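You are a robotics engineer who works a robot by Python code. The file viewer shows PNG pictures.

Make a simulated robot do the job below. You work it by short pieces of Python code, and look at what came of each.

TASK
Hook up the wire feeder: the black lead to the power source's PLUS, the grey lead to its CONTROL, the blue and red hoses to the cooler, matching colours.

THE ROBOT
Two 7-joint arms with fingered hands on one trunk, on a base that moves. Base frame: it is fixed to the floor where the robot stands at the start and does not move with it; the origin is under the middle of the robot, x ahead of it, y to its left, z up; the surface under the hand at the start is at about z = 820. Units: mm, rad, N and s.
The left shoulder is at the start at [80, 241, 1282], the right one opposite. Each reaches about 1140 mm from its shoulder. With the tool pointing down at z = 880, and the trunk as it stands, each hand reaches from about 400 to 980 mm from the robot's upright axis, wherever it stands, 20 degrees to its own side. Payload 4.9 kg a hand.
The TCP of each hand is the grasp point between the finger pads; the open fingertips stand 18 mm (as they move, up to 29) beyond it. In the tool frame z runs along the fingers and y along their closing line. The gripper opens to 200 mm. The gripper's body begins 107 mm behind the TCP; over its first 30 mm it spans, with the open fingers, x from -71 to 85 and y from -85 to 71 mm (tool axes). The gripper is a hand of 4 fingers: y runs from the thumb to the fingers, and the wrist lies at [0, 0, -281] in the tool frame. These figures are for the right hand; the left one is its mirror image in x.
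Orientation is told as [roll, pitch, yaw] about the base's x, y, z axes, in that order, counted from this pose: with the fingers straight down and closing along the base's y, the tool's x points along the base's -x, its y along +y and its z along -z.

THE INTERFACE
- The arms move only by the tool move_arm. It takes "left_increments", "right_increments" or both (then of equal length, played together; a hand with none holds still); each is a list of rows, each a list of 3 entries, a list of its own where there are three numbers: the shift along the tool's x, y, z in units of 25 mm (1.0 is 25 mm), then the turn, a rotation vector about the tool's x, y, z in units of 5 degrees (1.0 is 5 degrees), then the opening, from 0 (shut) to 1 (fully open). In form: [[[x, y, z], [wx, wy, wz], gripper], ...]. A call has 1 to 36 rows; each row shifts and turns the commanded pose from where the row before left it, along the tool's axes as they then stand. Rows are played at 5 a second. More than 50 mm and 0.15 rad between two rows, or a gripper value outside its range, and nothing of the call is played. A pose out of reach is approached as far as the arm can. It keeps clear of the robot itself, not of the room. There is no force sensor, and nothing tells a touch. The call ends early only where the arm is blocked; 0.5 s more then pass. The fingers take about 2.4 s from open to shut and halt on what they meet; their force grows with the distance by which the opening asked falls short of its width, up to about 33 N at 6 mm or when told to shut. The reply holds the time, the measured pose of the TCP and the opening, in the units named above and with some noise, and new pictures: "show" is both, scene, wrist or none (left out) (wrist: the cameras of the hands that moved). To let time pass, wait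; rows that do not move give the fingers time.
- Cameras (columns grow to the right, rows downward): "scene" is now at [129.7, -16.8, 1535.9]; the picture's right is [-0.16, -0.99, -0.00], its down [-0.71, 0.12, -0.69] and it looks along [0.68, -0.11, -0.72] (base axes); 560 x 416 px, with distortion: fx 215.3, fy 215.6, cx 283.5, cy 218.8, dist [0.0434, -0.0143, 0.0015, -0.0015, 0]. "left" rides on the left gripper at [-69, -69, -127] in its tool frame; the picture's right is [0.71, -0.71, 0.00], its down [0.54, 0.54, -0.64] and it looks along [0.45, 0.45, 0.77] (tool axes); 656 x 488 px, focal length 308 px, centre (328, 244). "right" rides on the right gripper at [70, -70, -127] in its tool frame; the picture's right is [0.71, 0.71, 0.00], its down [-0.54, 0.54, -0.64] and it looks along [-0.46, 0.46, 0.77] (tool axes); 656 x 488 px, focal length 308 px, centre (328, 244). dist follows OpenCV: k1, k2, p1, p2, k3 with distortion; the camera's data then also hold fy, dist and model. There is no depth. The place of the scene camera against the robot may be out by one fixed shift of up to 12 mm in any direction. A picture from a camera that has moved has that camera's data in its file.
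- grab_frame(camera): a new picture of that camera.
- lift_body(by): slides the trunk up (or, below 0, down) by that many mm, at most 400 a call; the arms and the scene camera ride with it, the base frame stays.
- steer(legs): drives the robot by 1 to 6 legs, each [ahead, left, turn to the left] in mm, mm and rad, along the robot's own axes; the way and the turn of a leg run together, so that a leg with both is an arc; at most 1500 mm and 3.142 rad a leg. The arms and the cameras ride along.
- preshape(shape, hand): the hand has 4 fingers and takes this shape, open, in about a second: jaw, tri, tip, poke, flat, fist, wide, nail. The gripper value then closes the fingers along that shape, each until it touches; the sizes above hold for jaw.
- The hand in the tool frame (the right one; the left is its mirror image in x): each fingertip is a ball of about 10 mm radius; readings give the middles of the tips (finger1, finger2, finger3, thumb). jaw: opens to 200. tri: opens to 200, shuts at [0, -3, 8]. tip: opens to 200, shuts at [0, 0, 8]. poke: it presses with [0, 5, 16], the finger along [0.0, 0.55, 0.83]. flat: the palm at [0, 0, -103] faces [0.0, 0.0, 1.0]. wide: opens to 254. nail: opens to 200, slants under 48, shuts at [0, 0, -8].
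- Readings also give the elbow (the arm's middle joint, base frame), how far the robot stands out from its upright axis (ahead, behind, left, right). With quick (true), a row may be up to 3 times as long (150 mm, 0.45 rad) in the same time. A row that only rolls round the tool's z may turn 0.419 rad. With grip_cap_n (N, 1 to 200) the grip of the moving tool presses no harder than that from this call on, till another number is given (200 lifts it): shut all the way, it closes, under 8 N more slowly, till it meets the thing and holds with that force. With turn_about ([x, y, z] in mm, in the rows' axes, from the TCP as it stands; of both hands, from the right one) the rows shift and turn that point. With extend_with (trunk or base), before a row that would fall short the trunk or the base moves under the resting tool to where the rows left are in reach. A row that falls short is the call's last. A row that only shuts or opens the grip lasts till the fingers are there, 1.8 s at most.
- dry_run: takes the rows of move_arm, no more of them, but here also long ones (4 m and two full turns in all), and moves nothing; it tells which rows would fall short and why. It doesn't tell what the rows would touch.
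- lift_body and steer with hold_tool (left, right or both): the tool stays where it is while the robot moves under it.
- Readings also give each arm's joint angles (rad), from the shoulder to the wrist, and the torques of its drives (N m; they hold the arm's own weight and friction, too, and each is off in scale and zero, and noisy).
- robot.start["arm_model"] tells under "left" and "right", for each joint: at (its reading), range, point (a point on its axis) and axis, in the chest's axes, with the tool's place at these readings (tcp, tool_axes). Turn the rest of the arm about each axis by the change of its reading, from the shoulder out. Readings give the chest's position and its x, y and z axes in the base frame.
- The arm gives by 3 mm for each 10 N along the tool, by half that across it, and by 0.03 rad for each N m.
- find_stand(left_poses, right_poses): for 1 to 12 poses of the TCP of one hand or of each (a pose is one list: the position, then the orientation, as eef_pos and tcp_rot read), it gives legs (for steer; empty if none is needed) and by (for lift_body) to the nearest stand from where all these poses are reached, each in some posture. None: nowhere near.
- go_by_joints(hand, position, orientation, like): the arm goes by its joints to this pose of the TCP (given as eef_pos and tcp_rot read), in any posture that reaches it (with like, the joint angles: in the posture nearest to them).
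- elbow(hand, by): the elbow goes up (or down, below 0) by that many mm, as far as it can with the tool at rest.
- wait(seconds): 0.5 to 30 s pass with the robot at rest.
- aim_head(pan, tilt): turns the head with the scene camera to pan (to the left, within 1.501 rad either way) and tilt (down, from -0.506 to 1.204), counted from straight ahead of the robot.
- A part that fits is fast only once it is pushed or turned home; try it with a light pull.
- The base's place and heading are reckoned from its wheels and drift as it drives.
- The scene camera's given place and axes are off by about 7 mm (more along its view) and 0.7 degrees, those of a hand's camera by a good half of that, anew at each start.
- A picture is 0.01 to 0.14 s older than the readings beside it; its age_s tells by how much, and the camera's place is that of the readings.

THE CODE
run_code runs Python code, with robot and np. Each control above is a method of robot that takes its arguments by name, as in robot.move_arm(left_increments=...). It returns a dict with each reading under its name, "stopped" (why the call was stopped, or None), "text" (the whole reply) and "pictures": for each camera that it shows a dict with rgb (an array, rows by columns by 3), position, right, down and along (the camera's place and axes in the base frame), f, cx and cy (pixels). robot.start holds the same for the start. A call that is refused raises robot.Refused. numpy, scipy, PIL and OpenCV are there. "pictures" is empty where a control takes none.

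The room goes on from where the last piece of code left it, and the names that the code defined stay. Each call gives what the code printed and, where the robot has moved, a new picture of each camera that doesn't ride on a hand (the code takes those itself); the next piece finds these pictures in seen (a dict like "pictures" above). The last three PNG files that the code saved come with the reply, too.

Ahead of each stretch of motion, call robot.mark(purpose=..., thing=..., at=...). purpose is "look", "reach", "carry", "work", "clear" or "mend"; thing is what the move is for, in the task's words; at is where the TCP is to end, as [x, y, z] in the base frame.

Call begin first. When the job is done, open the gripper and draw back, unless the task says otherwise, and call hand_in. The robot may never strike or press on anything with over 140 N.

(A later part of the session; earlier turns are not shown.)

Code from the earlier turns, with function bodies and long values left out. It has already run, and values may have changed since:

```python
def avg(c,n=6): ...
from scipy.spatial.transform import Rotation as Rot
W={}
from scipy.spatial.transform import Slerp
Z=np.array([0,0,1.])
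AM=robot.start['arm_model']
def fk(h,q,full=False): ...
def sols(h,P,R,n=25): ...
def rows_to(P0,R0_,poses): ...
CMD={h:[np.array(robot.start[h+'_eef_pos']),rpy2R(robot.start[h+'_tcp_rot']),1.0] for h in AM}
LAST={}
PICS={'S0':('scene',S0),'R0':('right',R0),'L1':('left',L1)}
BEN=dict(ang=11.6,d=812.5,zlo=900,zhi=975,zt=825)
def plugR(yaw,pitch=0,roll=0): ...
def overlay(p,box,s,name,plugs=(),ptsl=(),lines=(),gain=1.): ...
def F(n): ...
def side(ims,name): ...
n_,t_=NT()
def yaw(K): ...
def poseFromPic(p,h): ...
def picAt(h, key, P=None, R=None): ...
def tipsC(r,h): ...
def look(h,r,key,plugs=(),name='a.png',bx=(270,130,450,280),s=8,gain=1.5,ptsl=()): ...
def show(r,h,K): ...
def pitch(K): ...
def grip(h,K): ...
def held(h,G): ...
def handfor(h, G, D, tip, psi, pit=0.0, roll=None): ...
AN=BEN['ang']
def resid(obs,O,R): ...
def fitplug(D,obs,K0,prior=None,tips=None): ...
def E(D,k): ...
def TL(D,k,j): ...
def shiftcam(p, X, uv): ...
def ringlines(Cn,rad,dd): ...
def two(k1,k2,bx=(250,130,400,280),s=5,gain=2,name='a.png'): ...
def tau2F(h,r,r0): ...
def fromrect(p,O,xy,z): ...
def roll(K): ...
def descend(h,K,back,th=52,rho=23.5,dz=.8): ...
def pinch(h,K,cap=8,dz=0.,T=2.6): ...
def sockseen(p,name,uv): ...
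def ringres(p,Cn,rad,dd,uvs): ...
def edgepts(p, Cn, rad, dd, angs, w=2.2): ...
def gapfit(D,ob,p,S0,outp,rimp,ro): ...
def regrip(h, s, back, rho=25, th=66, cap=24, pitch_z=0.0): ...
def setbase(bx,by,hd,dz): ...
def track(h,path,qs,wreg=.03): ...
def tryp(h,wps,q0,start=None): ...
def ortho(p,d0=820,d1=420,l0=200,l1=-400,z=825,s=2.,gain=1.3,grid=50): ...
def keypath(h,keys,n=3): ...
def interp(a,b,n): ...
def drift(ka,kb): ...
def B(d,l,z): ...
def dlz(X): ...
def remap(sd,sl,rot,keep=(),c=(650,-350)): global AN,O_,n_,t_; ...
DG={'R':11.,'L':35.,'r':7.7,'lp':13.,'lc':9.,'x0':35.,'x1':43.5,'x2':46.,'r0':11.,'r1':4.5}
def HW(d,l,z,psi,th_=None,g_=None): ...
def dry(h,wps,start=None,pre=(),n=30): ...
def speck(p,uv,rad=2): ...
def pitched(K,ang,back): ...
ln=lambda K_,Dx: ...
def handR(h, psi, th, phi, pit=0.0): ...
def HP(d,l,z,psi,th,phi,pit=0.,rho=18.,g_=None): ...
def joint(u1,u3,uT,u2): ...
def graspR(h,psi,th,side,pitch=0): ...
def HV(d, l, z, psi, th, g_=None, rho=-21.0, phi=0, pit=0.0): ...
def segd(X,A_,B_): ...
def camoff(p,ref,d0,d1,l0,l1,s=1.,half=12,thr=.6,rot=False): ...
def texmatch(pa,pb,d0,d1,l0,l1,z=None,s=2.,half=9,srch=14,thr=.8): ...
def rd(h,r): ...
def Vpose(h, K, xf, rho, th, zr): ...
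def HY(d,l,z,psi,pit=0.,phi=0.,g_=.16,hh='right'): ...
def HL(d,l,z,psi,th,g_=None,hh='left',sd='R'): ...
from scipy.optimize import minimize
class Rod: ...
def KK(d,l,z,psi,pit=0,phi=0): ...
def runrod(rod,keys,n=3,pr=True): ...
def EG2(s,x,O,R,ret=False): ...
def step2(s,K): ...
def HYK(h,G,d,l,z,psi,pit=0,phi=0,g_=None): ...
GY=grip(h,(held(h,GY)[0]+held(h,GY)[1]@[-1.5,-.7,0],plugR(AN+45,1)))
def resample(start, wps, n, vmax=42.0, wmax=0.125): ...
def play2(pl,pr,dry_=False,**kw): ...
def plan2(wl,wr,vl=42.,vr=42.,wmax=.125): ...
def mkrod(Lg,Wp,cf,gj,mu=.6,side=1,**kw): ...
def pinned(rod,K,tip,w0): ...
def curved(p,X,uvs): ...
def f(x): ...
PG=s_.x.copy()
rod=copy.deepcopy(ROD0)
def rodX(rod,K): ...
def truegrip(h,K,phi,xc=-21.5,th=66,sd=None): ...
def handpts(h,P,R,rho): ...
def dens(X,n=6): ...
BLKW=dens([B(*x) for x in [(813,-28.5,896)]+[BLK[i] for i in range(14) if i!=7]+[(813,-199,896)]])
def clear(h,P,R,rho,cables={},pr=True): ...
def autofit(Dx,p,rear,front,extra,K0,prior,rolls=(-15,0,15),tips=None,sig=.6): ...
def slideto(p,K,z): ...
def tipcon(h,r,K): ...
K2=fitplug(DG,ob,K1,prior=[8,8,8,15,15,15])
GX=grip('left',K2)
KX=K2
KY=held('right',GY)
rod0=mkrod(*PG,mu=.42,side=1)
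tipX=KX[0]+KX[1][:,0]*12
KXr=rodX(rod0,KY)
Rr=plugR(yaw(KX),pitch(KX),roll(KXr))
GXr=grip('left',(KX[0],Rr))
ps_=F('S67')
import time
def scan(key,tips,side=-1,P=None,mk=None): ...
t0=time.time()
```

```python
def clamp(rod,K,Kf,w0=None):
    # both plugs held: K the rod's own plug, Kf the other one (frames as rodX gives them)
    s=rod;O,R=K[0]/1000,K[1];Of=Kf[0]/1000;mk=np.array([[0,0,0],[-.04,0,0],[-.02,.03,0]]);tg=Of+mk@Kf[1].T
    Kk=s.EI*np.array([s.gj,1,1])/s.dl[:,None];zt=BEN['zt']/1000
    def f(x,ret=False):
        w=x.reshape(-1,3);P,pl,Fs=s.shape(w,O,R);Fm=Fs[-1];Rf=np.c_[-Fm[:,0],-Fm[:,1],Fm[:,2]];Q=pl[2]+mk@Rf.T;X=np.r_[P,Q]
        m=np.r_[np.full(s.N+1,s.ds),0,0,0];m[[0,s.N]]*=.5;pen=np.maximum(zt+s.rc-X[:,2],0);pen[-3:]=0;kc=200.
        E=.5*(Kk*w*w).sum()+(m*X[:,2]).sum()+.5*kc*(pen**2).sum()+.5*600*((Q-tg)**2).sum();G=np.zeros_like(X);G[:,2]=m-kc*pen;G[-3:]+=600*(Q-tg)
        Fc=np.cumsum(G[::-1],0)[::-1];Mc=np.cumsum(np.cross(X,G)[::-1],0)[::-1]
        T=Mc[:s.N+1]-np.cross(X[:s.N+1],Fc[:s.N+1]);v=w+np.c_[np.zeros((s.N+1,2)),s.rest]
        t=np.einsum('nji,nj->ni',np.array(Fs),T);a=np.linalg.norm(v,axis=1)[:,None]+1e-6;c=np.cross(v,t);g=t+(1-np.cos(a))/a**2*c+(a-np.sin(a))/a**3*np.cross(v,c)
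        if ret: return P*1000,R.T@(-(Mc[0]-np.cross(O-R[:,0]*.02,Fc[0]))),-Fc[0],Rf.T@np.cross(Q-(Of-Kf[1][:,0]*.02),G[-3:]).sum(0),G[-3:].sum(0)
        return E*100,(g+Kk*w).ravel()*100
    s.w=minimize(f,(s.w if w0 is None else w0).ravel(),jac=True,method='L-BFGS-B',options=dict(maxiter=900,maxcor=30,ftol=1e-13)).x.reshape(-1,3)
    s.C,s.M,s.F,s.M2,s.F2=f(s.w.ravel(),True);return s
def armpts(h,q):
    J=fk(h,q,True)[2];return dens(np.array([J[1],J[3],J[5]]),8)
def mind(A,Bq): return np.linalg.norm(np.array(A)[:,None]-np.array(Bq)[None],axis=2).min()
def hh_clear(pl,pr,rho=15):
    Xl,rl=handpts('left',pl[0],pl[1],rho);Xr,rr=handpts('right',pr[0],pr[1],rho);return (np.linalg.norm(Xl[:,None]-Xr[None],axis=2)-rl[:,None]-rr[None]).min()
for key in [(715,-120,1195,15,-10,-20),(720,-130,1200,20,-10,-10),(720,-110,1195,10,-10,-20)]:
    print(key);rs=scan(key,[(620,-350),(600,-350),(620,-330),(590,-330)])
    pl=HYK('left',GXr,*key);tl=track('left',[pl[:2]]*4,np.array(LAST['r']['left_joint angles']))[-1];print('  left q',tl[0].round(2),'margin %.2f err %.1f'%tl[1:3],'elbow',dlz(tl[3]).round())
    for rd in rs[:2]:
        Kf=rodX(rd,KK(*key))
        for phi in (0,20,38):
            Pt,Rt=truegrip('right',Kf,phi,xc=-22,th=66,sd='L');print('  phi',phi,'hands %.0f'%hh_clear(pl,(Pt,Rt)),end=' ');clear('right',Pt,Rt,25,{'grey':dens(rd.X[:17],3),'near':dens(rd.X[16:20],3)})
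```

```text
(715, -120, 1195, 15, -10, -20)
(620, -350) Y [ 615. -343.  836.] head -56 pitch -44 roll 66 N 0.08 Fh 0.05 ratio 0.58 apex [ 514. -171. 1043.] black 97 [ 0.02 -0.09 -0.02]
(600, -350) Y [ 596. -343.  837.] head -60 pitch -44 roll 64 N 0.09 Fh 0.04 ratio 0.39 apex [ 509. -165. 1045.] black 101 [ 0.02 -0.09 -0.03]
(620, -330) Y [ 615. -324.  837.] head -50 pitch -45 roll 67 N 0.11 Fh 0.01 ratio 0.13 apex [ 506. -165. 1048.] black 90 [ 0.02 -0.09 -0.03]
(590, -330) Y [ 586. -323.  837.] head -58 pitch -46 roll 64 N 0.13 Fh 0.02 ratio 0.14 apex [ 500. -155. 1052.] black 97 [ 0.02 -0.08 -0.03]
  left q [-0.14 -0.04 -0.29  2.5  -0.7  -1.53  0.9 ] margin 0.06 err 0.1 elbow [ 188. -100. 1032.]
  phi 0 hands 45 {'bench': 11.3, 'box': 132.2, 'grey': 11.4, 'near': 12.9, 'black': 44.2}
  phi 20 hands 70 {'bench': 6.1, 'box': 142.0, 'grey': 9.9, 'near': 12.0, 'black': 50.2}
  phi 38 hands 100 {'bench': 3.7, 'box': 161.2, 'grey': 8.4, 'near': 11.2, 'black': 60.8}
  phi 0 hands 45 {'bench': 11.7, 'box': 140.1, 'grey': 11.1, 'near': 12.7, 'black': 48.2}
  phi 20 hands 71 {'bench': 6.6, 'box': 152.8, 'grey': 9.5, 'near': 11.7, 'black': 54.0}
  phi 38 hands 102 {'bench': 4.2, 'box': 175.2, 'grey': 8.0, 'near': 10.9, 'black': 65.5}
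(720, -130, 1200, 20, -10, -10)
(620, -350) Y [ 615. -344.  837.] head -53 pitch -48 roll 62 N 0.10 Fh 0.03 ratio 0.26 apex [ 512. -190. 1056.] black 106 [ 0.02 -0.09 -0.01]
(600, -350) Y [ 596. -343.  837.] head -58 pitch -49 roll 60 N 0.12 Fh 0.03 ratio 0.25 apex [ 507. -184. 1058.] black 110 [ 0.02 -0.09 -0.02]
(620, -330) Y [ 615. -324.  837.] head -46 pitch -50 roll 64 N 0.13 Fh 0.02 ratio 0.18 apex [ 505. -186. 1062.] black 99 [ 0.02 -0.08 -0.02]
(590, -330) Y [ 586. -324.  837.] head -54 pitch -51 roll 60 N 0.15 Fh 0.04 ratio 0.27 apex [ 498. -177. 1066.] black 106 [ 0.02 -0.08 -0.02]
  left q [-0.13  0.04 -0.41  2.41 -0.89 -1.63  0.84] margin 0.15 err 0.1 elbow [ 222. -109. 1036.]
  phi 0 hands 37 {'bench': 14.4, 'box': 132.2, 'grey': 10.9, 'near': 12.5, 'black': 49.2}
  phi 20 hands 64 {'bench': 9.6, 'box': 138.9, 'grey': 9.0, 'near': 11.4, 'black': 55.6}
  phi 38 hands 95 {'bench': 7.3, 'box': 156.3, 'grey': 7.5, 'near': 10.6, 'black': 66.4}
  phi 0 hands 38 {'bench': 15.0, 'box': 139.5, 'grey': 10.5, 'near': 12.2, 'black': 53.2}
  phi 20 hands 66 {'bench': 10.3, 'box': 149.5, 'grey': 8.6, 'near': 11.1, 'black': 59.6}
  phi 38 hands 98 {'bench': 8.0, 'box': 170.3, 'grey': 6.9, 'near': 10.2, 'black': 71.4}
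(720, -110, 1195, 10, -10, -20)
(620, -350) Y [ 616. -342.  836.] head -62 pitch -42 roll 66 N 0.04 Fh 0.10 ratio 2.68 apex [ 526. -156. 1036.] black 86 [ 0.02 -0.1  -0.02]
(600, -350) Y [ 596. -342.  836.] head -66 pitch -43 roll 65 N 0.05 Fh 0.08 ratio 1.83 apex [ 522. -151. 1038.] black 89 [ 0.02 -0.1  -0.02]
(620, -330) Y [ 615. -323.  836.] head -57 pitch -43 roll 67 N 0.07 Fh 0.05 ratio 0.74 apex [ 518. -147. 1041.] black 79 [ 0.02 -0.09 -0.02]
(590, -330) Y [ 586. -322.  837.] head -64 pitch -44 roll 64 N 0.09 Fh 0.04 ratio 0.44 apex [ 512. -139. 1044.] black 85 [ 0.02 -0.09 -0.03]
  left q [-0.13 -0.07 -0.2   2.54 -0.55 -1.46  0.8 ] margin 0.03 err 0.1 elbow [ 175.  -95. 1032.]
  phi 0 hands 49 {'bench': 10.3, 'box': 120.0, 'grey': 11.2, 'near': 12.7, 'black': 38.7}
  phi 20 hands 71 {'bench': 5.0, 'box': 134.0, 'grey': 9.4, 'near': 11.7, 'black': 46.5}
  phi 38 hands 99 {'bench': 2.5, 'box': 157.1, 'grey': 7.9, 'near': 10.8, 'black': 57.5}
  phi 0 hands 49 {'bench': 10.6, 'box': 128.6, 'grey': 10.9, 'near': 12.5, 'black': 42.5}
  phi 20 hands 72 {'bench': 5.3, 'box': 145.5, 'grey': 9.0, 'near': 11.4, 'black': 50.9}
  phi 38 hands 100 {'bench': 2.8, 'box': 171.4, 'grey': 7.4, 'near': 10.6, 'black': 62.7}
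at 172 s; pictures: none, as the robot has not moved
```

```python
for key in [(755,-130,1172,22,-18,-10),(750,-135,1175,28,-18,-10),(750,-120,1165,25,-22,-5)]:
    print(key);rs=scan(key,[(650,-360),(630,-360),(650,-340),(620,-340)])
    pl=HYK('left',GXr,*key);tl=track('left',[pl[:2]]*4,np.array(LAST['r']['left_joint angles']))[-1];print('  left q',tl[0].round(2),'margin %.2f err %.1f'%tl[1:3],'elbow',dlz(tl[3]).round())
    for rd in rs[1:2]:
        Kf=rodX(rd,KK(*key))
        for phi in (0,20,38):
            Pt,Rt=truegrip('right',Kf,phi,xc=-22,th=66,sd='L');print('  phi',phi,'hands %.0f'%hh_clear(pl,(Pt,Rt)),end=' ');clear('right',Pt,Rt,25,{'grey':dens(rd.X[:17],3),'near':dens(rd.X[16:20],3)})
print(np.array(AM['right']['range']).T,np.array(AM['left']['range']).T)
for phi in (20,38):
    Pt,Rt=truegrip('right',Kf,phi,xc=-22,th=66,sd='L')
    for m,q,e in sols('right',Pt,Rt,20)[:8]: print(phi,round(m,2),q.round(2),dlz(e).round())
```

```text
(755, -130, 1172, 22, -18, -10)
(650, -360) Y [ 645. -354.  837.] head -51 pitch -47 roll 57 N 0.13 Fh 0.03 ratio 0.23 apex [ 538. -202. 1055.] black 103 [ 0.02 -0.09 -0.01]
(630, -360) Y [ 626. -353.  837.] head -56 pitch -48 roll 55 N 0.14 Fh 0.04 ratio 0.26 apex [ 533. -196. 1057.] black 105 [ 0.02 -0.09 -0.02]
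(650, -340) Y [ 644. -335.  837.] head -44 pitch -49 roll 59 N 0.15 Fh 0.04 ratio 0.23 apex [ 531. -200. 1061.] black 97 [ 0.02 -0.08 -0.01]
(620, -340) Y [ 615. -334.  837.] head -52 pitch -51 roll 55 N 0.17 Fh 0.05 ratio 0.30 apex [ 525. -190. 1066.] black 101 [ 0.02 -0.08 -0.02]
  left q [-0.32  0.15 -0.15  2.3  -0.79 -1.73  0.82] margin 0.27 err 0.1 elbow [ 271. -126. 1045.]
  phi 0 hands 44 {'bench': 14.4, 'box': 114.4, 'grey': 9.6, 'near': 11.6, 'black': 54.5}
  phi 20 hands 76 {'bench': 9.6, 'box': 123.4, 'grey': 7.7, 'near': 10.6, 'black': 61.3}
  phi 38 hands 110 {'bench': 7.3, 'box': 143.1, 'grey': 6.3, 'near': 9.9, 'black': 72.3}
(750, -135, 1175, 28, -18, -10)
(650, -360) Y [ 645. -355.  837.] head -44 pitch -51 roll 57 N 0.15 Fh 0.04 ratio 0.27 apex [ 532. -223. 1064.] black 116 [ 0.02 -0.08 -0.02]
(630, -360) Y [ 625. -354.  837.] head -49 pitch -52 roll 54 N 0.17 Fh 0.05 ratio 0.31 apex [ 527. -216. 1067.] black 118 [ 0.02 -0.08 -0.02]
(650, -340) Y [ 644. -336.  837.] head -36 pitch -53 roll 59 N 0.17 Fh 0.05 ratio 0.31 apex [ 527. -223. 1071.] black 110 [ 0.02 -0.08 -0.02]
(620, -340) Y [ 615. -335.  838.] head -44 pitch -56 roll 55 N 0.20 Fh 0.07 ratio 0.36 apex [ 519. -214. 1077.] black 114 [ 0.02 -0.08 -0.02]
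  left q [-0.67  0.2   0.18  2.24 -0.92 -1.76  0.85] margin 0.25 err 0.1 elbow [ 275. -160. 1051.]
  phi 0 hands 45 {'bench': 17.3, 'box': 121.4, 'grey': 10.3, 'near': 12.1, 'black': 61.8}
  phi 20 hands 78 {'bench': 12.9, 'box': 124.8, 'grey': 8.4, 'near': 11.0, 'black': 68.0}
  phi 38 hands 112 {'bench': 10.8, 'box': 140.2, 'grey': 6.8, 'near': 10.2, 'black': 78.4}
(750, -120, 1165, 25, -22, -5)
(650, -360) Y [ 645. -354.  837.] head -51 pitch -48 roll 53 N 0.12 Fh 0.04 ratio 0.34 apex [ 536. -209. 1059.] black 106 [ 0.02 -0.09 -0.  ]
(630, -360) Y [ 626. -354.  837.] head -56 pitch -49 roll 51 N 0.13 Fh 0.04 ratio 0.34 apex [ 531. -202. 1061.] black 108 [ 0.02 -0.09 -0.01]
(650, -340) Y [ 645. -335.  837.] head -44 pitch -51 roll 55 N 0.14 Fh 0.04 ratio 0.26 apex [ 530. -206. 1065.] black 100 [ 0.02 -0.09 -0.01]
(620, -340) Y [ 615. -334.  837.] head -51 pitch -53 roll 51 N 0.16 Fh 0.05 ratio 0.32 apex [ 522. -197. 1070.] black 104 [ 0.02 -0.08 -0.01]
  left q [-0.63  0.19  0.2   2.27 -0.85 -1.77  0.7 ] margin 0.23 err 0.1 elbow [ 276. -154. 1050.]
  phi 0 hands 47 {'bench': 15.6, 'box': 112.6, 'grey': 8.5, 'near': 10.9, 'black': 55.9}
  phi 20 hands 79 {'bench': 10.9, 'box': 121.0, 'grey': 6.4, 'near': 9.8, 'black': 63.0}
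  phi 38 hands 112 {'bench': 8.7, 'box': 140.6, 'grey': 5.0, 'near': 9.0, 'black': 74.1}
[[-1.87 -1.15 -2.57  0.03 -2.86 -2.01 -3.  ]
 [ 1.87  2.16  2.57  2.57  2.86  2.01  3.  ]] [[-1.87 -1.15 -2.57  0.03 -2.86 -2.01 -3.  ]
 [ 1.87  2.16  2.57  2.57  2.86  2.01  3.  ]]
20 0.32 [-1.55  1.3   2.21  1.86  2.06  0.73 -1.61] [ 211. -144. 1340.]
20 0.32 [-1.51  1.35  2.25  1.86 -1.09 -0.68  1.48] [ 226. -140. 1358.]
20 0.29 [-1.58  1.26  2.18  1.86  2.07  0.78 -1.57] [ 198. -149. 1322.]
20 0.27 [-1.31  0.04  0.68  1.86 -0.34 -1.74  2.6 ] [ 206. -527. 1035.]
20 0.27 [ 1.14 -0.27 -1.57  1.86  2.6   1.63 -0.78] [ 156. -443. 1050.]
20 0.26 [-0.62  0.03 -0.02  1.86 -0.32 -1.75  2.62] [ 211. -535. 1035.]
20 0.21 [-1.66  1.15  2.1   1.86  2.1   0.9  -1.48] [ 171. -166. 1280.]
20 0.16 [ 1.39 -0.99 -1.15  1.86  2.16  1.07 -1.36] [ 142. -201. 1223.]
38 0.49 [ 1.11 -0.66 -1.22  1.91  2.38  1.22 -0.81] [  86. -316. 1118.]
38 0.28 [-1.58  1.32  2.28  1.91 -0.85 -0.6   1.63] [ 195. -140. 1345.]
38 0.15 [ 0.46 -0.1  -1.07  1.91 -0.45 -1.58  2.85] [ 161. -524. 1034.]
38 0.12 [ 0.04  1.5  -2.45  1.91 -2.35  1.17  1.46] [ 612. -560. 1416.]
38 0.11 [ 0.17 -0.07 -0.81  1.91 -0.42 -1.6   2.89] [ 171. -538. 1033.]
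38 0.1 [ 0.02  1.51 -2.47  1.91  0.8  -1.15 -1.66] [ 613. -552. 1423.]
38 0.07 [-0.    1.53 -2.49  1.91  0.81 -1.13 -1.64] [ 613. -542. 1430.]
38 0.04 [ 1.37  0.09 -2.12  1.91  2.82  1.65 -0.12] [ 206. -580. 1034.]
at 172 s; pictures: none, as the robot has not moved
```

```python
XHI=(752,-132,1172,24,-18,-10)
rdH=scan(XHI,[(645,-358)])[0];KYe=rodX(rdH,KK(*XHI))
qr=np.array(LAST['r']['right_joint angles'])
def rpath(sd,phi,phi2,setk):
    w0=HYK('right',GY,*setk);Pt,Rt=truegrip('right',KYe,phi,xc=-22,th=66,sd=sd)
    Ri=Rot.from_euler('ZYX',[AN,0,phi2],degrees=True).as_matrix()@graspR('right',0,70,sd)
    return [HYK('right',GY,665,-470,1020,-42,-15,10),w0,(w0[0]-w0[1][:,2]*70,w0[1],.3),(Pt+KYe[1][:,0]*-30+Z*40,Rt,.3),(Pt,Rt,.3),(B(690,-330,980),Rot.from_euler('ZYX',[AN-15,0,phi2],degrees=True).as_matrix()@graspR('right',0,65,sd),.3),(B(785,-199,974),Ri,.3)]
for sd,phi,phi2 in (('L',20,0),('L',38,20),('R',20,0),('R',38,20),('T',20,0)):
    w=rpath(sd,phi,phi2,(640,-351,834,-50,-28,25));print(sd,phi,phi2);ps=dry('right',w,n=36)
    tr=track('right',[x[:2] for x in ps],qr)
    print('   min margin %.2f max err %.1f'%(min(t[1] for t in tr),max(t[2] for t in tr)),[ (t[0].round(1).tolist(),dlz(t[3]).round().tolist()) for t in tr[11::12]])
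```

```text
(645, -358) Y [ 640. -352.  837.] head -49 pitch -48 roll 57 N 0.15 Fh 0.03 ratio 0.24 apex [ 532. -207. 1059.] black 108 [ 0.02 -0.08 -0.02]
L 20 0
36 ['right hand would fall short: row 7, 8, 9, 10, 11, 12, 13, 14, 15, 16, 17, 18, 19, 20, 21, 22, 23, 24, 25, 26, 27, 28, 29, 30, 31, 32, 33, 34, 35, 36 (row 7: the arm would meet the other arm; short by 26.0 mm and 0.052 rad; the last pose is in reach with the trunk moved by -50.0 mm; with extend_with the robot looks for a place from which the rows are in reach)']
   min margin 0.12 max err 0.2 [([1.1, 0.8, -2.0, 2.1, 0.6, -1.2, 1.6], [339.0, -831.0, 1160.0]), ([0.4, 0.1, -1.1, 1.9, -0.3, -1.8, 2.6], [230.0, -555.0, 1036.0]), ([0.1, 0.2, -1.1, 1.6, -0.9, -1.1, 2.0], [289.0, -542.0, 1049.0])]
L 38 20
36 ['right hand would fall short: row 7, 8, 9, 10, 11, 12, 13, 14, 15, 16, 17, 18, 19, 20, 21, 22, 23, 24, 25, 26, 27, 28, 29, 30, 31, 32, 33, 34, 35, 36 (row 7: the arm would meet the other arm; short by 33.0 mm and 0.07 rad; the last pose is in reach with the trunk moved by -150.0 mm; with extend_with the robot looks for a place from which the rows are in reach)']
   min margin 0.14 max err 0.2 [([1.2, 0.8, -2.0, 2.1, 0.6, -1.2, 1.6], [326.0, -834.0, 1156.0]), ([1.5, 0.1, -2.2, 2.0, -0.3, -1.7, 2.8], [200.0, -567.0, 1033.0]), ([1.3, -0.2, -1.9, 1.7, -0.9, -0.7, 2.0], [182.0, -469.0, 1043.0])]
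R 20 0
36 ['right hand would fall short: row 7, 8, 9, 10, 11, 12, 13, 14, 15, 16, 17, 18, 19, 20, 21, 22, 23, 24, 25, 26, 27, 28, 29, 30, 31, 32, 33, 34, 35, 36 (row 7: the arm would meet the other arm; short by 26.0 mm and 0.052 rad; another posture of the arm reaches the last pose; with extend_with the robot looks for a place from which the rows are in reach)']
   min margin 0.13 max err 0.1 [([1.0, 1.0, -2.0, 2.1, 0.8, -1.1, 1.3], [390.0, -850.0, 1211.0]), ([0.3, 1.3, -2.2, 1.9, 0.8, -1.4, 0.6], [581.0, -654.0, 1328.0]), ([-0.0, 1.2, -2.2, 1.6, 0.0, -1.6, -0.1], [582.0, -531.0, 1311.0])]
R 38 20
36 ['right hand would fall short: row 8, 9, 10, 11, 12, 13, 14, 15, 16, 17, 18, 19, 20, 21, 22, 23, 24, 25, 26, 27, 28, 29, 30, 31, 32, 33, 34, 35, 36 (row 8: the arm would meet the other arm; short by 26.0 mm and 0.052 rad; another posture of the arm reaches the last pose; with extend_with the robot looks for a place from which the rows are in reach)']
   min margin 0.13 max err 0.1 [([1.0, 1.0, -2.0, 2.1, 0.7, -1.1, 1.4], [389.0, -848.0, 1209.0]), ([0.4, 1.2, -2.2, 1.9, 0.5, -1.4, 1.0], [561.0, -678.0, 1294.0]), ([0.2, 1.1, -2.1, 1.7, -0.3, -1.5, -0.0], [548.0, -604.0, 1245.0])]
T 20 0
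36 ['right hand would fall short: row 6, 7, 8, 9, 10, 11, 12, 13, 14, 15, 16, 17, 18, 19, 20, 21, 22, 23, 24, 25, 26, 27, 28, 29, 30, 31, 32, 33, 34, 35, 36 (row 6: the arm would meet the other arm; short by 27.0 mm and 0.052 rad; the last pose is in reach with the trunk moved by 100.0 mm; with extend_with the robot looks for a place from which the rows are in reach)']
   min margin 0.13 max err 0.1 [([0.8, 1.1, -2.0, 2.0, 1.0, -1.1, 0.9], [460.0, -837.0, 1271.0]), ([0.2, 1.5, -2.2, 2.0, 1.0, -1.2, -0.6], [610.0, -625.0, 1425.0]), ([-0.0, 1.2, -2.2, 1.6, 0.0, -1.6, -1.7], [583.0, -528.0, 1315.0])]
at 172 s; pictures: scene
```

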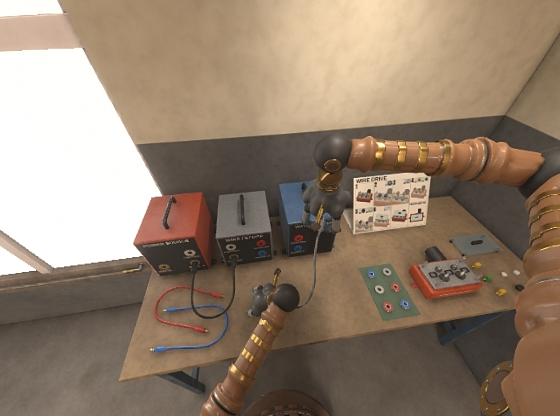

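```python
def lin(start,wps,ns):
    out=[];a=start
    for b,n in zip(wps,ns):
        sl=Slerp([0,1],Rot.from_matrix(np.array([a[1],b[1]])))
        out+=[(np.array(a[0])*(1-t)+np.array(b[0])*t,sl(t).as_matrix(),float(a[2]*(1-t)+b[2]*t)) for t in np.linspace(0,1,n+1)[1:]];a=b
    return out
def dry2(wl,wr,ns):
    pl,pr=lin(CMD['left'],wl,ns),lin(CMD['right'],wr,ns)
    x=robot.dry_run(left_increments=rows_to(*CMD['left'][:2],pl),right_increments=rows_to(*CMD['right'][:2],pr));print(np.cumsum(ns),[t for t in x['text'].split('\n') if 'hand' in t[:12]]);return pl,pr
LH=HYK('left',GXr,*XHI);Lm=HYK('left',GXr,670,-215,1010,42,-32,-35)
def inspose(h,G,name,back,phi,dz=0): s_=dlz(W[name]);return HYK(h,G,s_[0]-back,s_[1],s_[2]+dz,0,0,phi)
Lin=inspose('left',GXr,'p_ctl',30,-30);Lout=(Lin[0]-n_*120+t_*60+Z*110,Lin[1],.3)
for sd,phi,phi2 in (('L',20,0),('L',30,15),('R',20,0),('R',38,20),('T',20,0)):
    w=rpath(sd,phi,phi2,(640,-351,834,-50,-28,25));print(sd,phi,phi2)
    pl,pr=dry2([Lm,LH,LH,LH,LH,Lin,Lout],w,[4,4,2,5,2,6,5])
```

```text
L 20 0
[ 4  8 10 15 17 23 28] []
L 30 15
[ 4  8 10 15 17 23 28] []
R 20 0
[ 4  8 10 15 17 23 28] []
R 38 20
[ 4  8 10 15 17 23 28] []
T 20 0
[ 4  8 10 15 17 23 28] []
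at 172 s; pictures: scene
```

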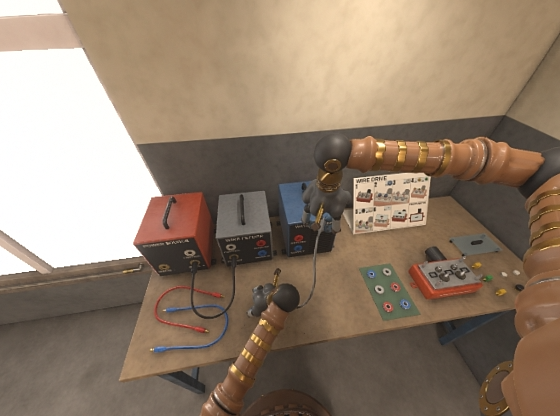

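```python
def dry2(wl,wr,ns):
    pl,pr=lin(CMD['left'],wl,ns),lin(CMD['right'],wr,ns)
    x=robot.dry_run(left_increments=rows_to(*CMD['left'][:2],pl),right_increments=rows_to(*CMD['right'][:2],pr));print(np.cumsum(ns),x['text'][:420]);return pl,pr
for sd,phi,phi2 in (('L',20,0),('R',20,0),('R',38,20)):
    w=rpath(sd,phi,phi2,(640,-351,834,-50,-28,25));print(sd,phi,phi2)
    pl,pr=dry2([Lm,LH,LH,LH,LH,Lin,Lout],w,[4,4,2,5,2,6,5])
```

```text
L 20 0
[ 4  8 10 15 17 23 28] every row is in reach
left fingertips at the last pose, as now bent (base frame): [[623.0, 160.0, 1092.0], [616.0, 187.0, 1093.0], [609.0, 187.0, 1070.0], [613.0, 163.0, 1064.0]]
right fingertips at the last pose, as now bent (base frame): [[815.0, 7.0, 989.0], [817.0, -23.0, 986.0], [809.0, -27.0, 960.0], [803.0, 3.0, 955.0]]
R 20 0
[ 4  8 10 15 17 23 28] every row is in reach
left fingertips at the last pose, as now bent (base frame): [[623.0, 160.0, 1092.0], [616.0, 187.0, 1093.0], [609.0, 187.0, 1070.0], [613.0, 163.0, 1064.0]]
right fingertips at the last pose, as now bent (base frame): [[811.0, -32.0, 954.0], [802.0, -4.0, 959.0], [812.0, 0.0, 984.0], [823.0, -29.0, 988.0]]
R 38 20
[ 4  8 10 15 17 23 28] every row is in reach
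left fingertips at the last pose, as now bent (base frame): [[623.0, 160.0, 1092.0], [616.0, 187.0, 1093.0], [609.0, 187.0, 1070.0], [613.0, 163.0, 1064.0]]
right fingertips at the last pose, as now bent (base frame): [[810.0, -24.0, 949.0], [801.0, 0.0, 964.0], [813.0, -4.0, 988.0], [824.0, -32.0, 981.0]]
at 172 s; pictures: scene
```

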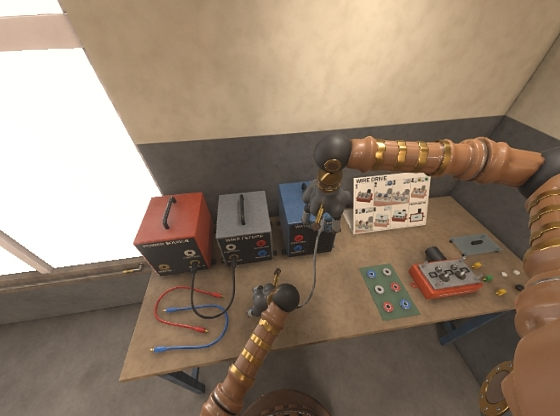

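```python
SETK=(640,-351,834,-50,-28,25)
wl=[HYK('left',GXr,612,-268,885,53,-43,-53),HYK('left',GXr,670,-205,1030,40,-32,-35),LH]
wr=[HYK('right',GY,682,-535,1165,-33,-5,1),HYK('right',GY,660,-450,1000,-43,-17,13),HYK('right',GY,641,-358,856,-50,-27,24)]
pl,pr=plan2(wl,wr,34,34,.1);print(len(pl))
def sim2(pl,pr,rd,Gl,Gr,every=1,own='right'):
    for a,b in list(zip(pl,pr))[::every]:
        Kl=(a[0]+a[1]@Gl[0],a[1]@Gl[1]);Kr=(b[0]+b[1]@Gr[0],b[1]@Gr[1])
        clamp(rd,*((Kr,Kl) if own=='right' else (Kl,Kr)));Cc=dens(rd.C[1:-1],3)
        cl=clear('left',a[0],a[1],14,{'g':Cc},False);cr=clear('right',b[0],b[1],18,{'g':Cc},False)
        print(dlz(Kl[0]).round(),dlz(Kr[0]).round(),'M',rd.M.round(2),rd.M2.round(2),'F %.2f'%np.linalg.norm(rd.F),'cable-black %.0f'%(mind(Cc,BLKW)-8),'L',{k:round(v) for k,v in cl.items()},'R',{k:round(v) for k,v in cr.items()},'hh %.0f'%hh_clear(a,b))
rdc=mkrod(*PG,mu=.42,side=1);rdc.w=rod0.w.copy();sim2(pl+[LH],pr+[HYK('right',GY,*SETK)],rdc,GXr,GY)
play2(pl,pr,True);
```

```text
16
[ 604. -277.  848.] [ 684. -542. 1193.] M [-0.01 -0.07  0.01] [ 0.   -0.   -0.01] F 0.51 cable-black 129 L {'bench': 23, 'box': 155, 'g': -5, 'black': 76} R {'bench': 362, 'box': 156, 'g': 30, 'black': 418} hh 162
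[ 609. -271.  874.] [ 682. -537. 1170.] M [-0.02 -0.06  0.02] [ 0.    0.   -0.02] F 0.36 cable-black 127 L {'bench': 48, 'box': 153, 'g': -5, 'black': 69} R {'bench': 340, 'box': 141, 'g': 30, 'black': 399} hh 124
[ 617. -262.  904.] [ 680. -527. 1144.] M [-0.02 -0.04  0.03] [ 0.    0.   -0.04] F 0.28 cable-black 127 L {'bench': 77, 'box': 151, 'g': 2, 'black': 66} R {'bench': 314, 'box': 127, 'g': 30, 'black': 376} hh 84
[ 627. -251.  932.] [ 677. -516. 1118.] M [-0.02 -0.03  0.04] [ 0.01 -0.   -0.05] F 0.27 cable-black 131 L {'bench': 105, 'box': 152, 'g': -1, 'black': 72} R {'bench': 289, 'box': 118, 'g': 30, 'black': 353} hh 53
[ 637. -240.  958.] [ 673. -504. 1094.] M [-0.01 -0.03  0.04] [ 0.01 -0.   -0.05] F 0.28 cable-black 137 L {'bench': 131, 'box': 146, 'g': -1, 'black': 85} R {'bench': 264, 'box': 109, 'g': 30, 'black': 329} hh 30
[ 647. -228.  982.] [ 670. -491. 1069.] M [-0.01 -0.02  0.05] [ 0.01 -0.01 -0.06] F 0.30 cable-black 146 L {'bench': 154, 'box': 139, 'g': 1, 'black': 95} R {'bench': 240, 'box': 100, 'g': 30, 'black': 305} hh 18
[ 658. -217. 1005.] [ 666. -477. 1045.] M [-0.01 -0.01  0.05] [ 0.01 -0.01 -0.06] F 0.33 cable-black 157 L {'bench': 177, 'box': 134, 'g': 3, 'black': 109} R {'bench': 216, 'box': 93, 'g': 30, 'black': 281} hh 15
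[ 669. -206. 1028.] [ 663. -463. 1022.] M [-0.   -0.01  0.05] [ 0.02 -0.02 -0.07] F 0.34 cable-black 170 L {'bench': 198, 'box': 130, 'g': 5, 'black': 126} R {'bench': 192, 'box': 91, 'g': 30, 'black': 258} hh 19
[ 681. -195. 1051.] [ 660. -449.  998.] M [-0.   -0.01  0.05] [ 0.02 -0.02 -0.06] F 0.34 cable-black 185 L {'bench': 220, 'box': 125, 'g': 8, 'black': 143} R {'bench': 168, 'box': 94, 'g': 30, 'black': 236} hh 21
[ 692. -184. 1074.] [ 657. -435.  974.] M [ 0.   -0.    0.04] [ 0.02 -0.03 -0.06] F 0.32 cable-black 201 L {'bench': 240, 'box': 121, 'g': 12, 'black': 161} R {'bench': 143, 'box': 97, 'g': 30, 'black': 214} hh 41
[ 704. -173. 1095.] [ 653. -420.  950.] M [0.01 0.   0.04] [ 0.02 -0.04 -0.06] F 0.29 cable-black 191 L {'bench': 260, 'box': 120, 'g': 16, 'black': 179} R {'bench': 118, 'box': 102, 'g': 29, 'black': 192} hh 65
[ 715. -163. 1116.] [ 650. -406.  927.] M [0.01 0.   0.03] [ 0.02 -0.05 -0.05] F 0.24 cable-black 168 L {'bench': 279, 'box': 122, 'g': 17, 'black': 197} R {'bench': 94, 'box': 107, 'g': 29, 'black': 172} hh 84
[ 727. -152. 1135.] [ 647. -391.  904.] M [0.01 0.01 0.02] [ 0.02 -0.06 -0.04] F 0.19 cable-black 145 L {'bench': 297, 'box': 127, 'g': 17, 'black': 215} R {'bench': 70, 'box': 114, 'g': 29, 'black': 152} hh 94
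[ 739. -143. 1153.] [ 644. -375.  881.] M [0.01 0.01 0.01] [ 0.02 -0.07 -0.03] F 0.13 cable-black 123 L {'bench': 311, 'box': 131, 'g': 15, 'black': 230} R {'bench': 46, 'box': 117, 'g': 28, 'black': 133} hh 108
[ 748. -135. 1166.] [ 642. -364.  864.] M [ 0.01  0.02 -0.  ] [ 0.02 -0.08 -0.03] F 0.11 cable-black 107 L {'bench': 320, 'box': 134, 'g': 14, 'black': 240} R {'bench': 28, 'box': 118, 'g': 28, 'black': 120} hh 123
[ 752. -132. 1172.] [ 641. -358.  856.] M [ 0.01  0.02 -0.01] [ 0.02 -0.08 -0.02] F 0.13 cable-black 100 L {'bench': 324, 'box': 136, 'g': 13, 'black': 243} R {'bench': 20, 'box': 119, 'g': 28, 'black': 114} hh 130
[ 752. -132. 1172.] [ 640. -351.  834.] M [ 0.01  0.03 -0.02] [ 0.02 -0.09 -0.02] F 0.20 cable-black 89 L {'bench': 324, 'box': 136, 'g': 12, 'black': 243} R {'bench': -2, 'box': 120, 'g': 27, 'black': 105} hh 142
16 ['every row is in reach']
at 172 s; pictures: scene
```

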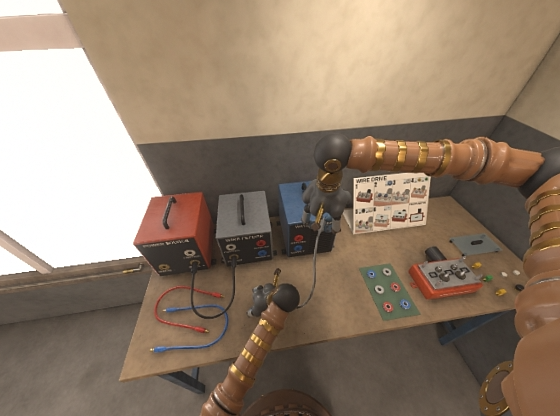

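```python
for pit,ro in ((-28,25),(-24,18),(-22,12),(-26,10),(-20,18),(-30,10)):
    z=821+max(12*np.sin(np.radians(-pit))+7.7*np.cos(np.radians(pit)),12*np.cos(np.radians(pit)))
    w=HYK('right',GY,640,-351,z,-50,pit,ro);print(pit,ro,round(z,1),[round(clear('right',w[0],w[1],rho,pr=False)['bench'],1) for rho in (18.4,27)])
SETK=(640,-351,834,-50,-24,14)
wl=[HYK('left',GXr,614,-262,890,52,-43,-52),HYK('left',GXr,680,-165,1030,34,-30,-32),LH]
wr=[HYK('right',GY,682,-545,1165,-33,-5,1),HYK('right',GY,660,-480,990,-42,-15,8),HYK('right',GY,641,-360,854,-50,-23,13)]
pl,pr=plan2(wl,wr,34,34,.1);print(len(pl))
rdc.w=rod0.w.copy();sim2(pl+[LH],pr+[HYK('right',GY,*SETK)],rdc,GXr,GY,2)
play2(pl,pr,True);
```

```text
-28 25 833.4 [np.float64(-3.1), np.float64(-8.3)]
-24 18 832.9 [np.float64(-0.5), np.float64(-4.2)]
-22 12 832.6 [np.float64(1.7), np.float64(-1.0)]
-26 10 833.2 [np.float64(1.9), np.float64(-1.1)]
-20 18 832.3 [np.float64(-0.1), np.float64(-3.4)]
-30 10 833.7 [np.float64(1.4), np.float64(-2.1)]
15
[ 605. -276.  848.] [ 684. -545. 1191.] M [-0.01 -0.07  0.  ] [ 0.   -0.   -0.01] F 0.51 cable-black 128 L {'bench': 23, 'box': 155, 'g': -4, 'black': 75} R {'bench': 361, 'box': 155, 'g': 30, 'black': 420} hh 162
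[ 619. -254.  906.] [ 679. -542. 1135.] M [-0.01 -0.04  0.02] [ 0.   -0.01 -0.03] F 0.28 cable-black 121 L {'bench': 80, 'box': 152, 'g': 6, 'black': 59} R {'bench': 305, 'box': 123, 'g': 30, 'black': 381} hh 92
[ 639. -221.  951.] [ 672. -523. 1076.] M [-0.01 -0.03  0.03] [ 0.01 -0.01 -0.05] F 0.25 cable-black 120 L {'bench': 124, 'box': 145, 'g': 8, 'black': 68} R {'bench': 247, 'box': 101, 'g': 30, 'black': 334} hh 63
[ 660. -189.  990.] [ 664. -497. 1021.] M [-0.   -0.02  0.04] [ 0.01 -0.02 -0.05] F 0.25 cable-black 133 L {'bench': 161, 'box': 133, 'g': 13, 'black': 88} R {'bench': 192, 'box': 88, 'g': 30, 'black': 284} hh 60
[ 682. -163. 1035.] [ 657. -467.  968.] M [ 0.   -0.01  0.03] [ 0.02 -0.04 -0.05] F 0.22 cable-black 164 L {'bench': 202, 'box': 123, 'g': 17, 'black': 125} R {'bench': 139, 'box': 94, 'g': 30, 'black': 235} hh 62
[ 708. -146. 1088.] [ 650. -429.  919.] M [ 0.01 -0.    0.02] [ 0.02 -0.05 -0.04] F 0.17 cable-black 180 L {'bench': 252, 'box': 114, 'g': 17, 'black': 173} R {'bench': 89, 'box': 101, 'g': 29, 'black': 183} hh 89
[ 736. -135. 1142.] [ 644. -386.  876.] M [0.01 0.02 0.  ] [ 0.02 -0.07 -0.03] F 0.10 cable-black 127 L {'bench': 300, 'box': 126, 'g': 14, 'black': 220} R {'bench': 45, 'box': 110, 'g': 28, 'black': 130} hh 75
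[ 752. -132. 1172.] [ 641. -360.  854.] M [ 0.02  0.03 -0.01] [ 0.02 -0.08 -0.02] F 0.18 cable-black 98 L {'bench': 324, 'box': 136, 'g': 12, 'black': 243} R {'bench': 23, 'box': 110, 'g': 27, 'black': 102} hh 79
15 ['every row is in reach']
at 172 s; pictures: scene
```

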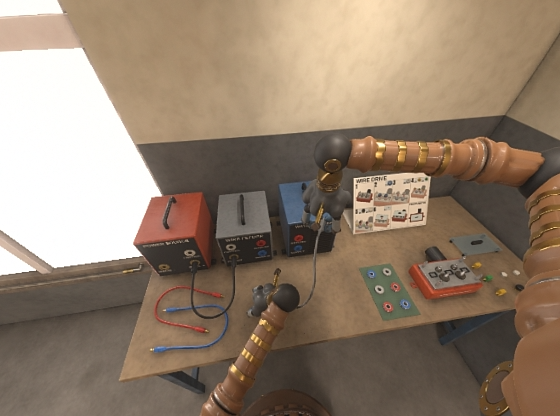

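```python
robot.mark(purpose='carry',thing='grey lead',at=[float(x) for x in wr[-1][0]])
r=play2(pl,pr)
```

```text
left t 175.4 stopped None pos [ 739.9   24.4 1181. ] err [ 2.14 -0.5  -0.65] rot err deg [ 0.44 -0.    0.43] w 21.5
  q [-0.133, 0.175, -0.386, 2.281, -0.824, -1.789, 0.88] elbow [295.7, -51.5, 1046.8] chest z 1480.0
  tips [[-21.5, 0.3, 7.4], [-0.6, 17.0, 6.1], [16.2, -0.9, 7.6], [0.1, -20.0, 8.6]]
right t 175.4 stopped None pos [ 699.8 -205.1  865.4] err [ 1.43  0.53 -2.09] rot err deg [-0.22  0.14  0.11] w 36.0
  q [0.81, 0.944, -1.937, 1.883, 0.841, -1.223, 1.36] elbow [601.0, -675.3, 1204.3] chest z 1480.0
  tips [[25.3, 1.2, 6.4], [1.5, 16.0, 1.5], [-18.3, 0.7, 4.8], [0.1, -25.7, 7.0]]
at 176 s; pictures: scene
```

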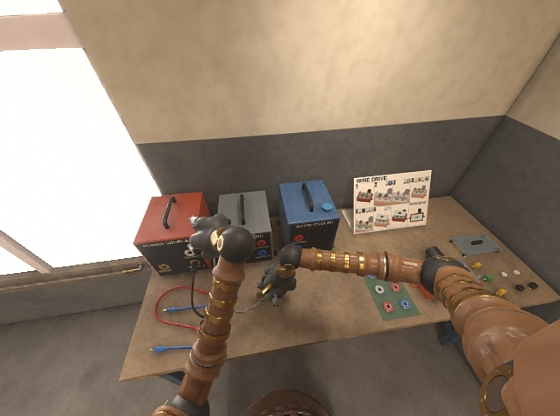

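```python
PICS['L68']=('left',avg('left',3));PICS['R68']=('right',avg('right',3));PICS['S68']=('scene',avg('scene',3))
pL=picAt('left','L68');pR=picAt('right','R68');print(poseFromPic(PICS['R68'][1],'right')[0]-CMD['right'][0])
side([overlay(pL,(228,130,428,330),4,None,[(DG,*held('left',GX))],gain=1.4),overlay(pR,(228,110,428,310),4,None,[(DG,*held('right',GY))],gain=1.2)],'a.png')
clamp(rdc,held('right',GY),held('left',GXr))
overlay(F('S68'),(150,170,400,370),5,'b.png',lines=list(zip(rdc.C[:-1],rdc.C[1:])))
overlay(pR,(0,0,656,488),2,'c.png',lines=list(zip(rdc.C[:5],rdc.C[1:6])))
```

```text
[-0.38  3.05 -0.65]
at 176 s; pictures: a.png, b.png, c.png
```

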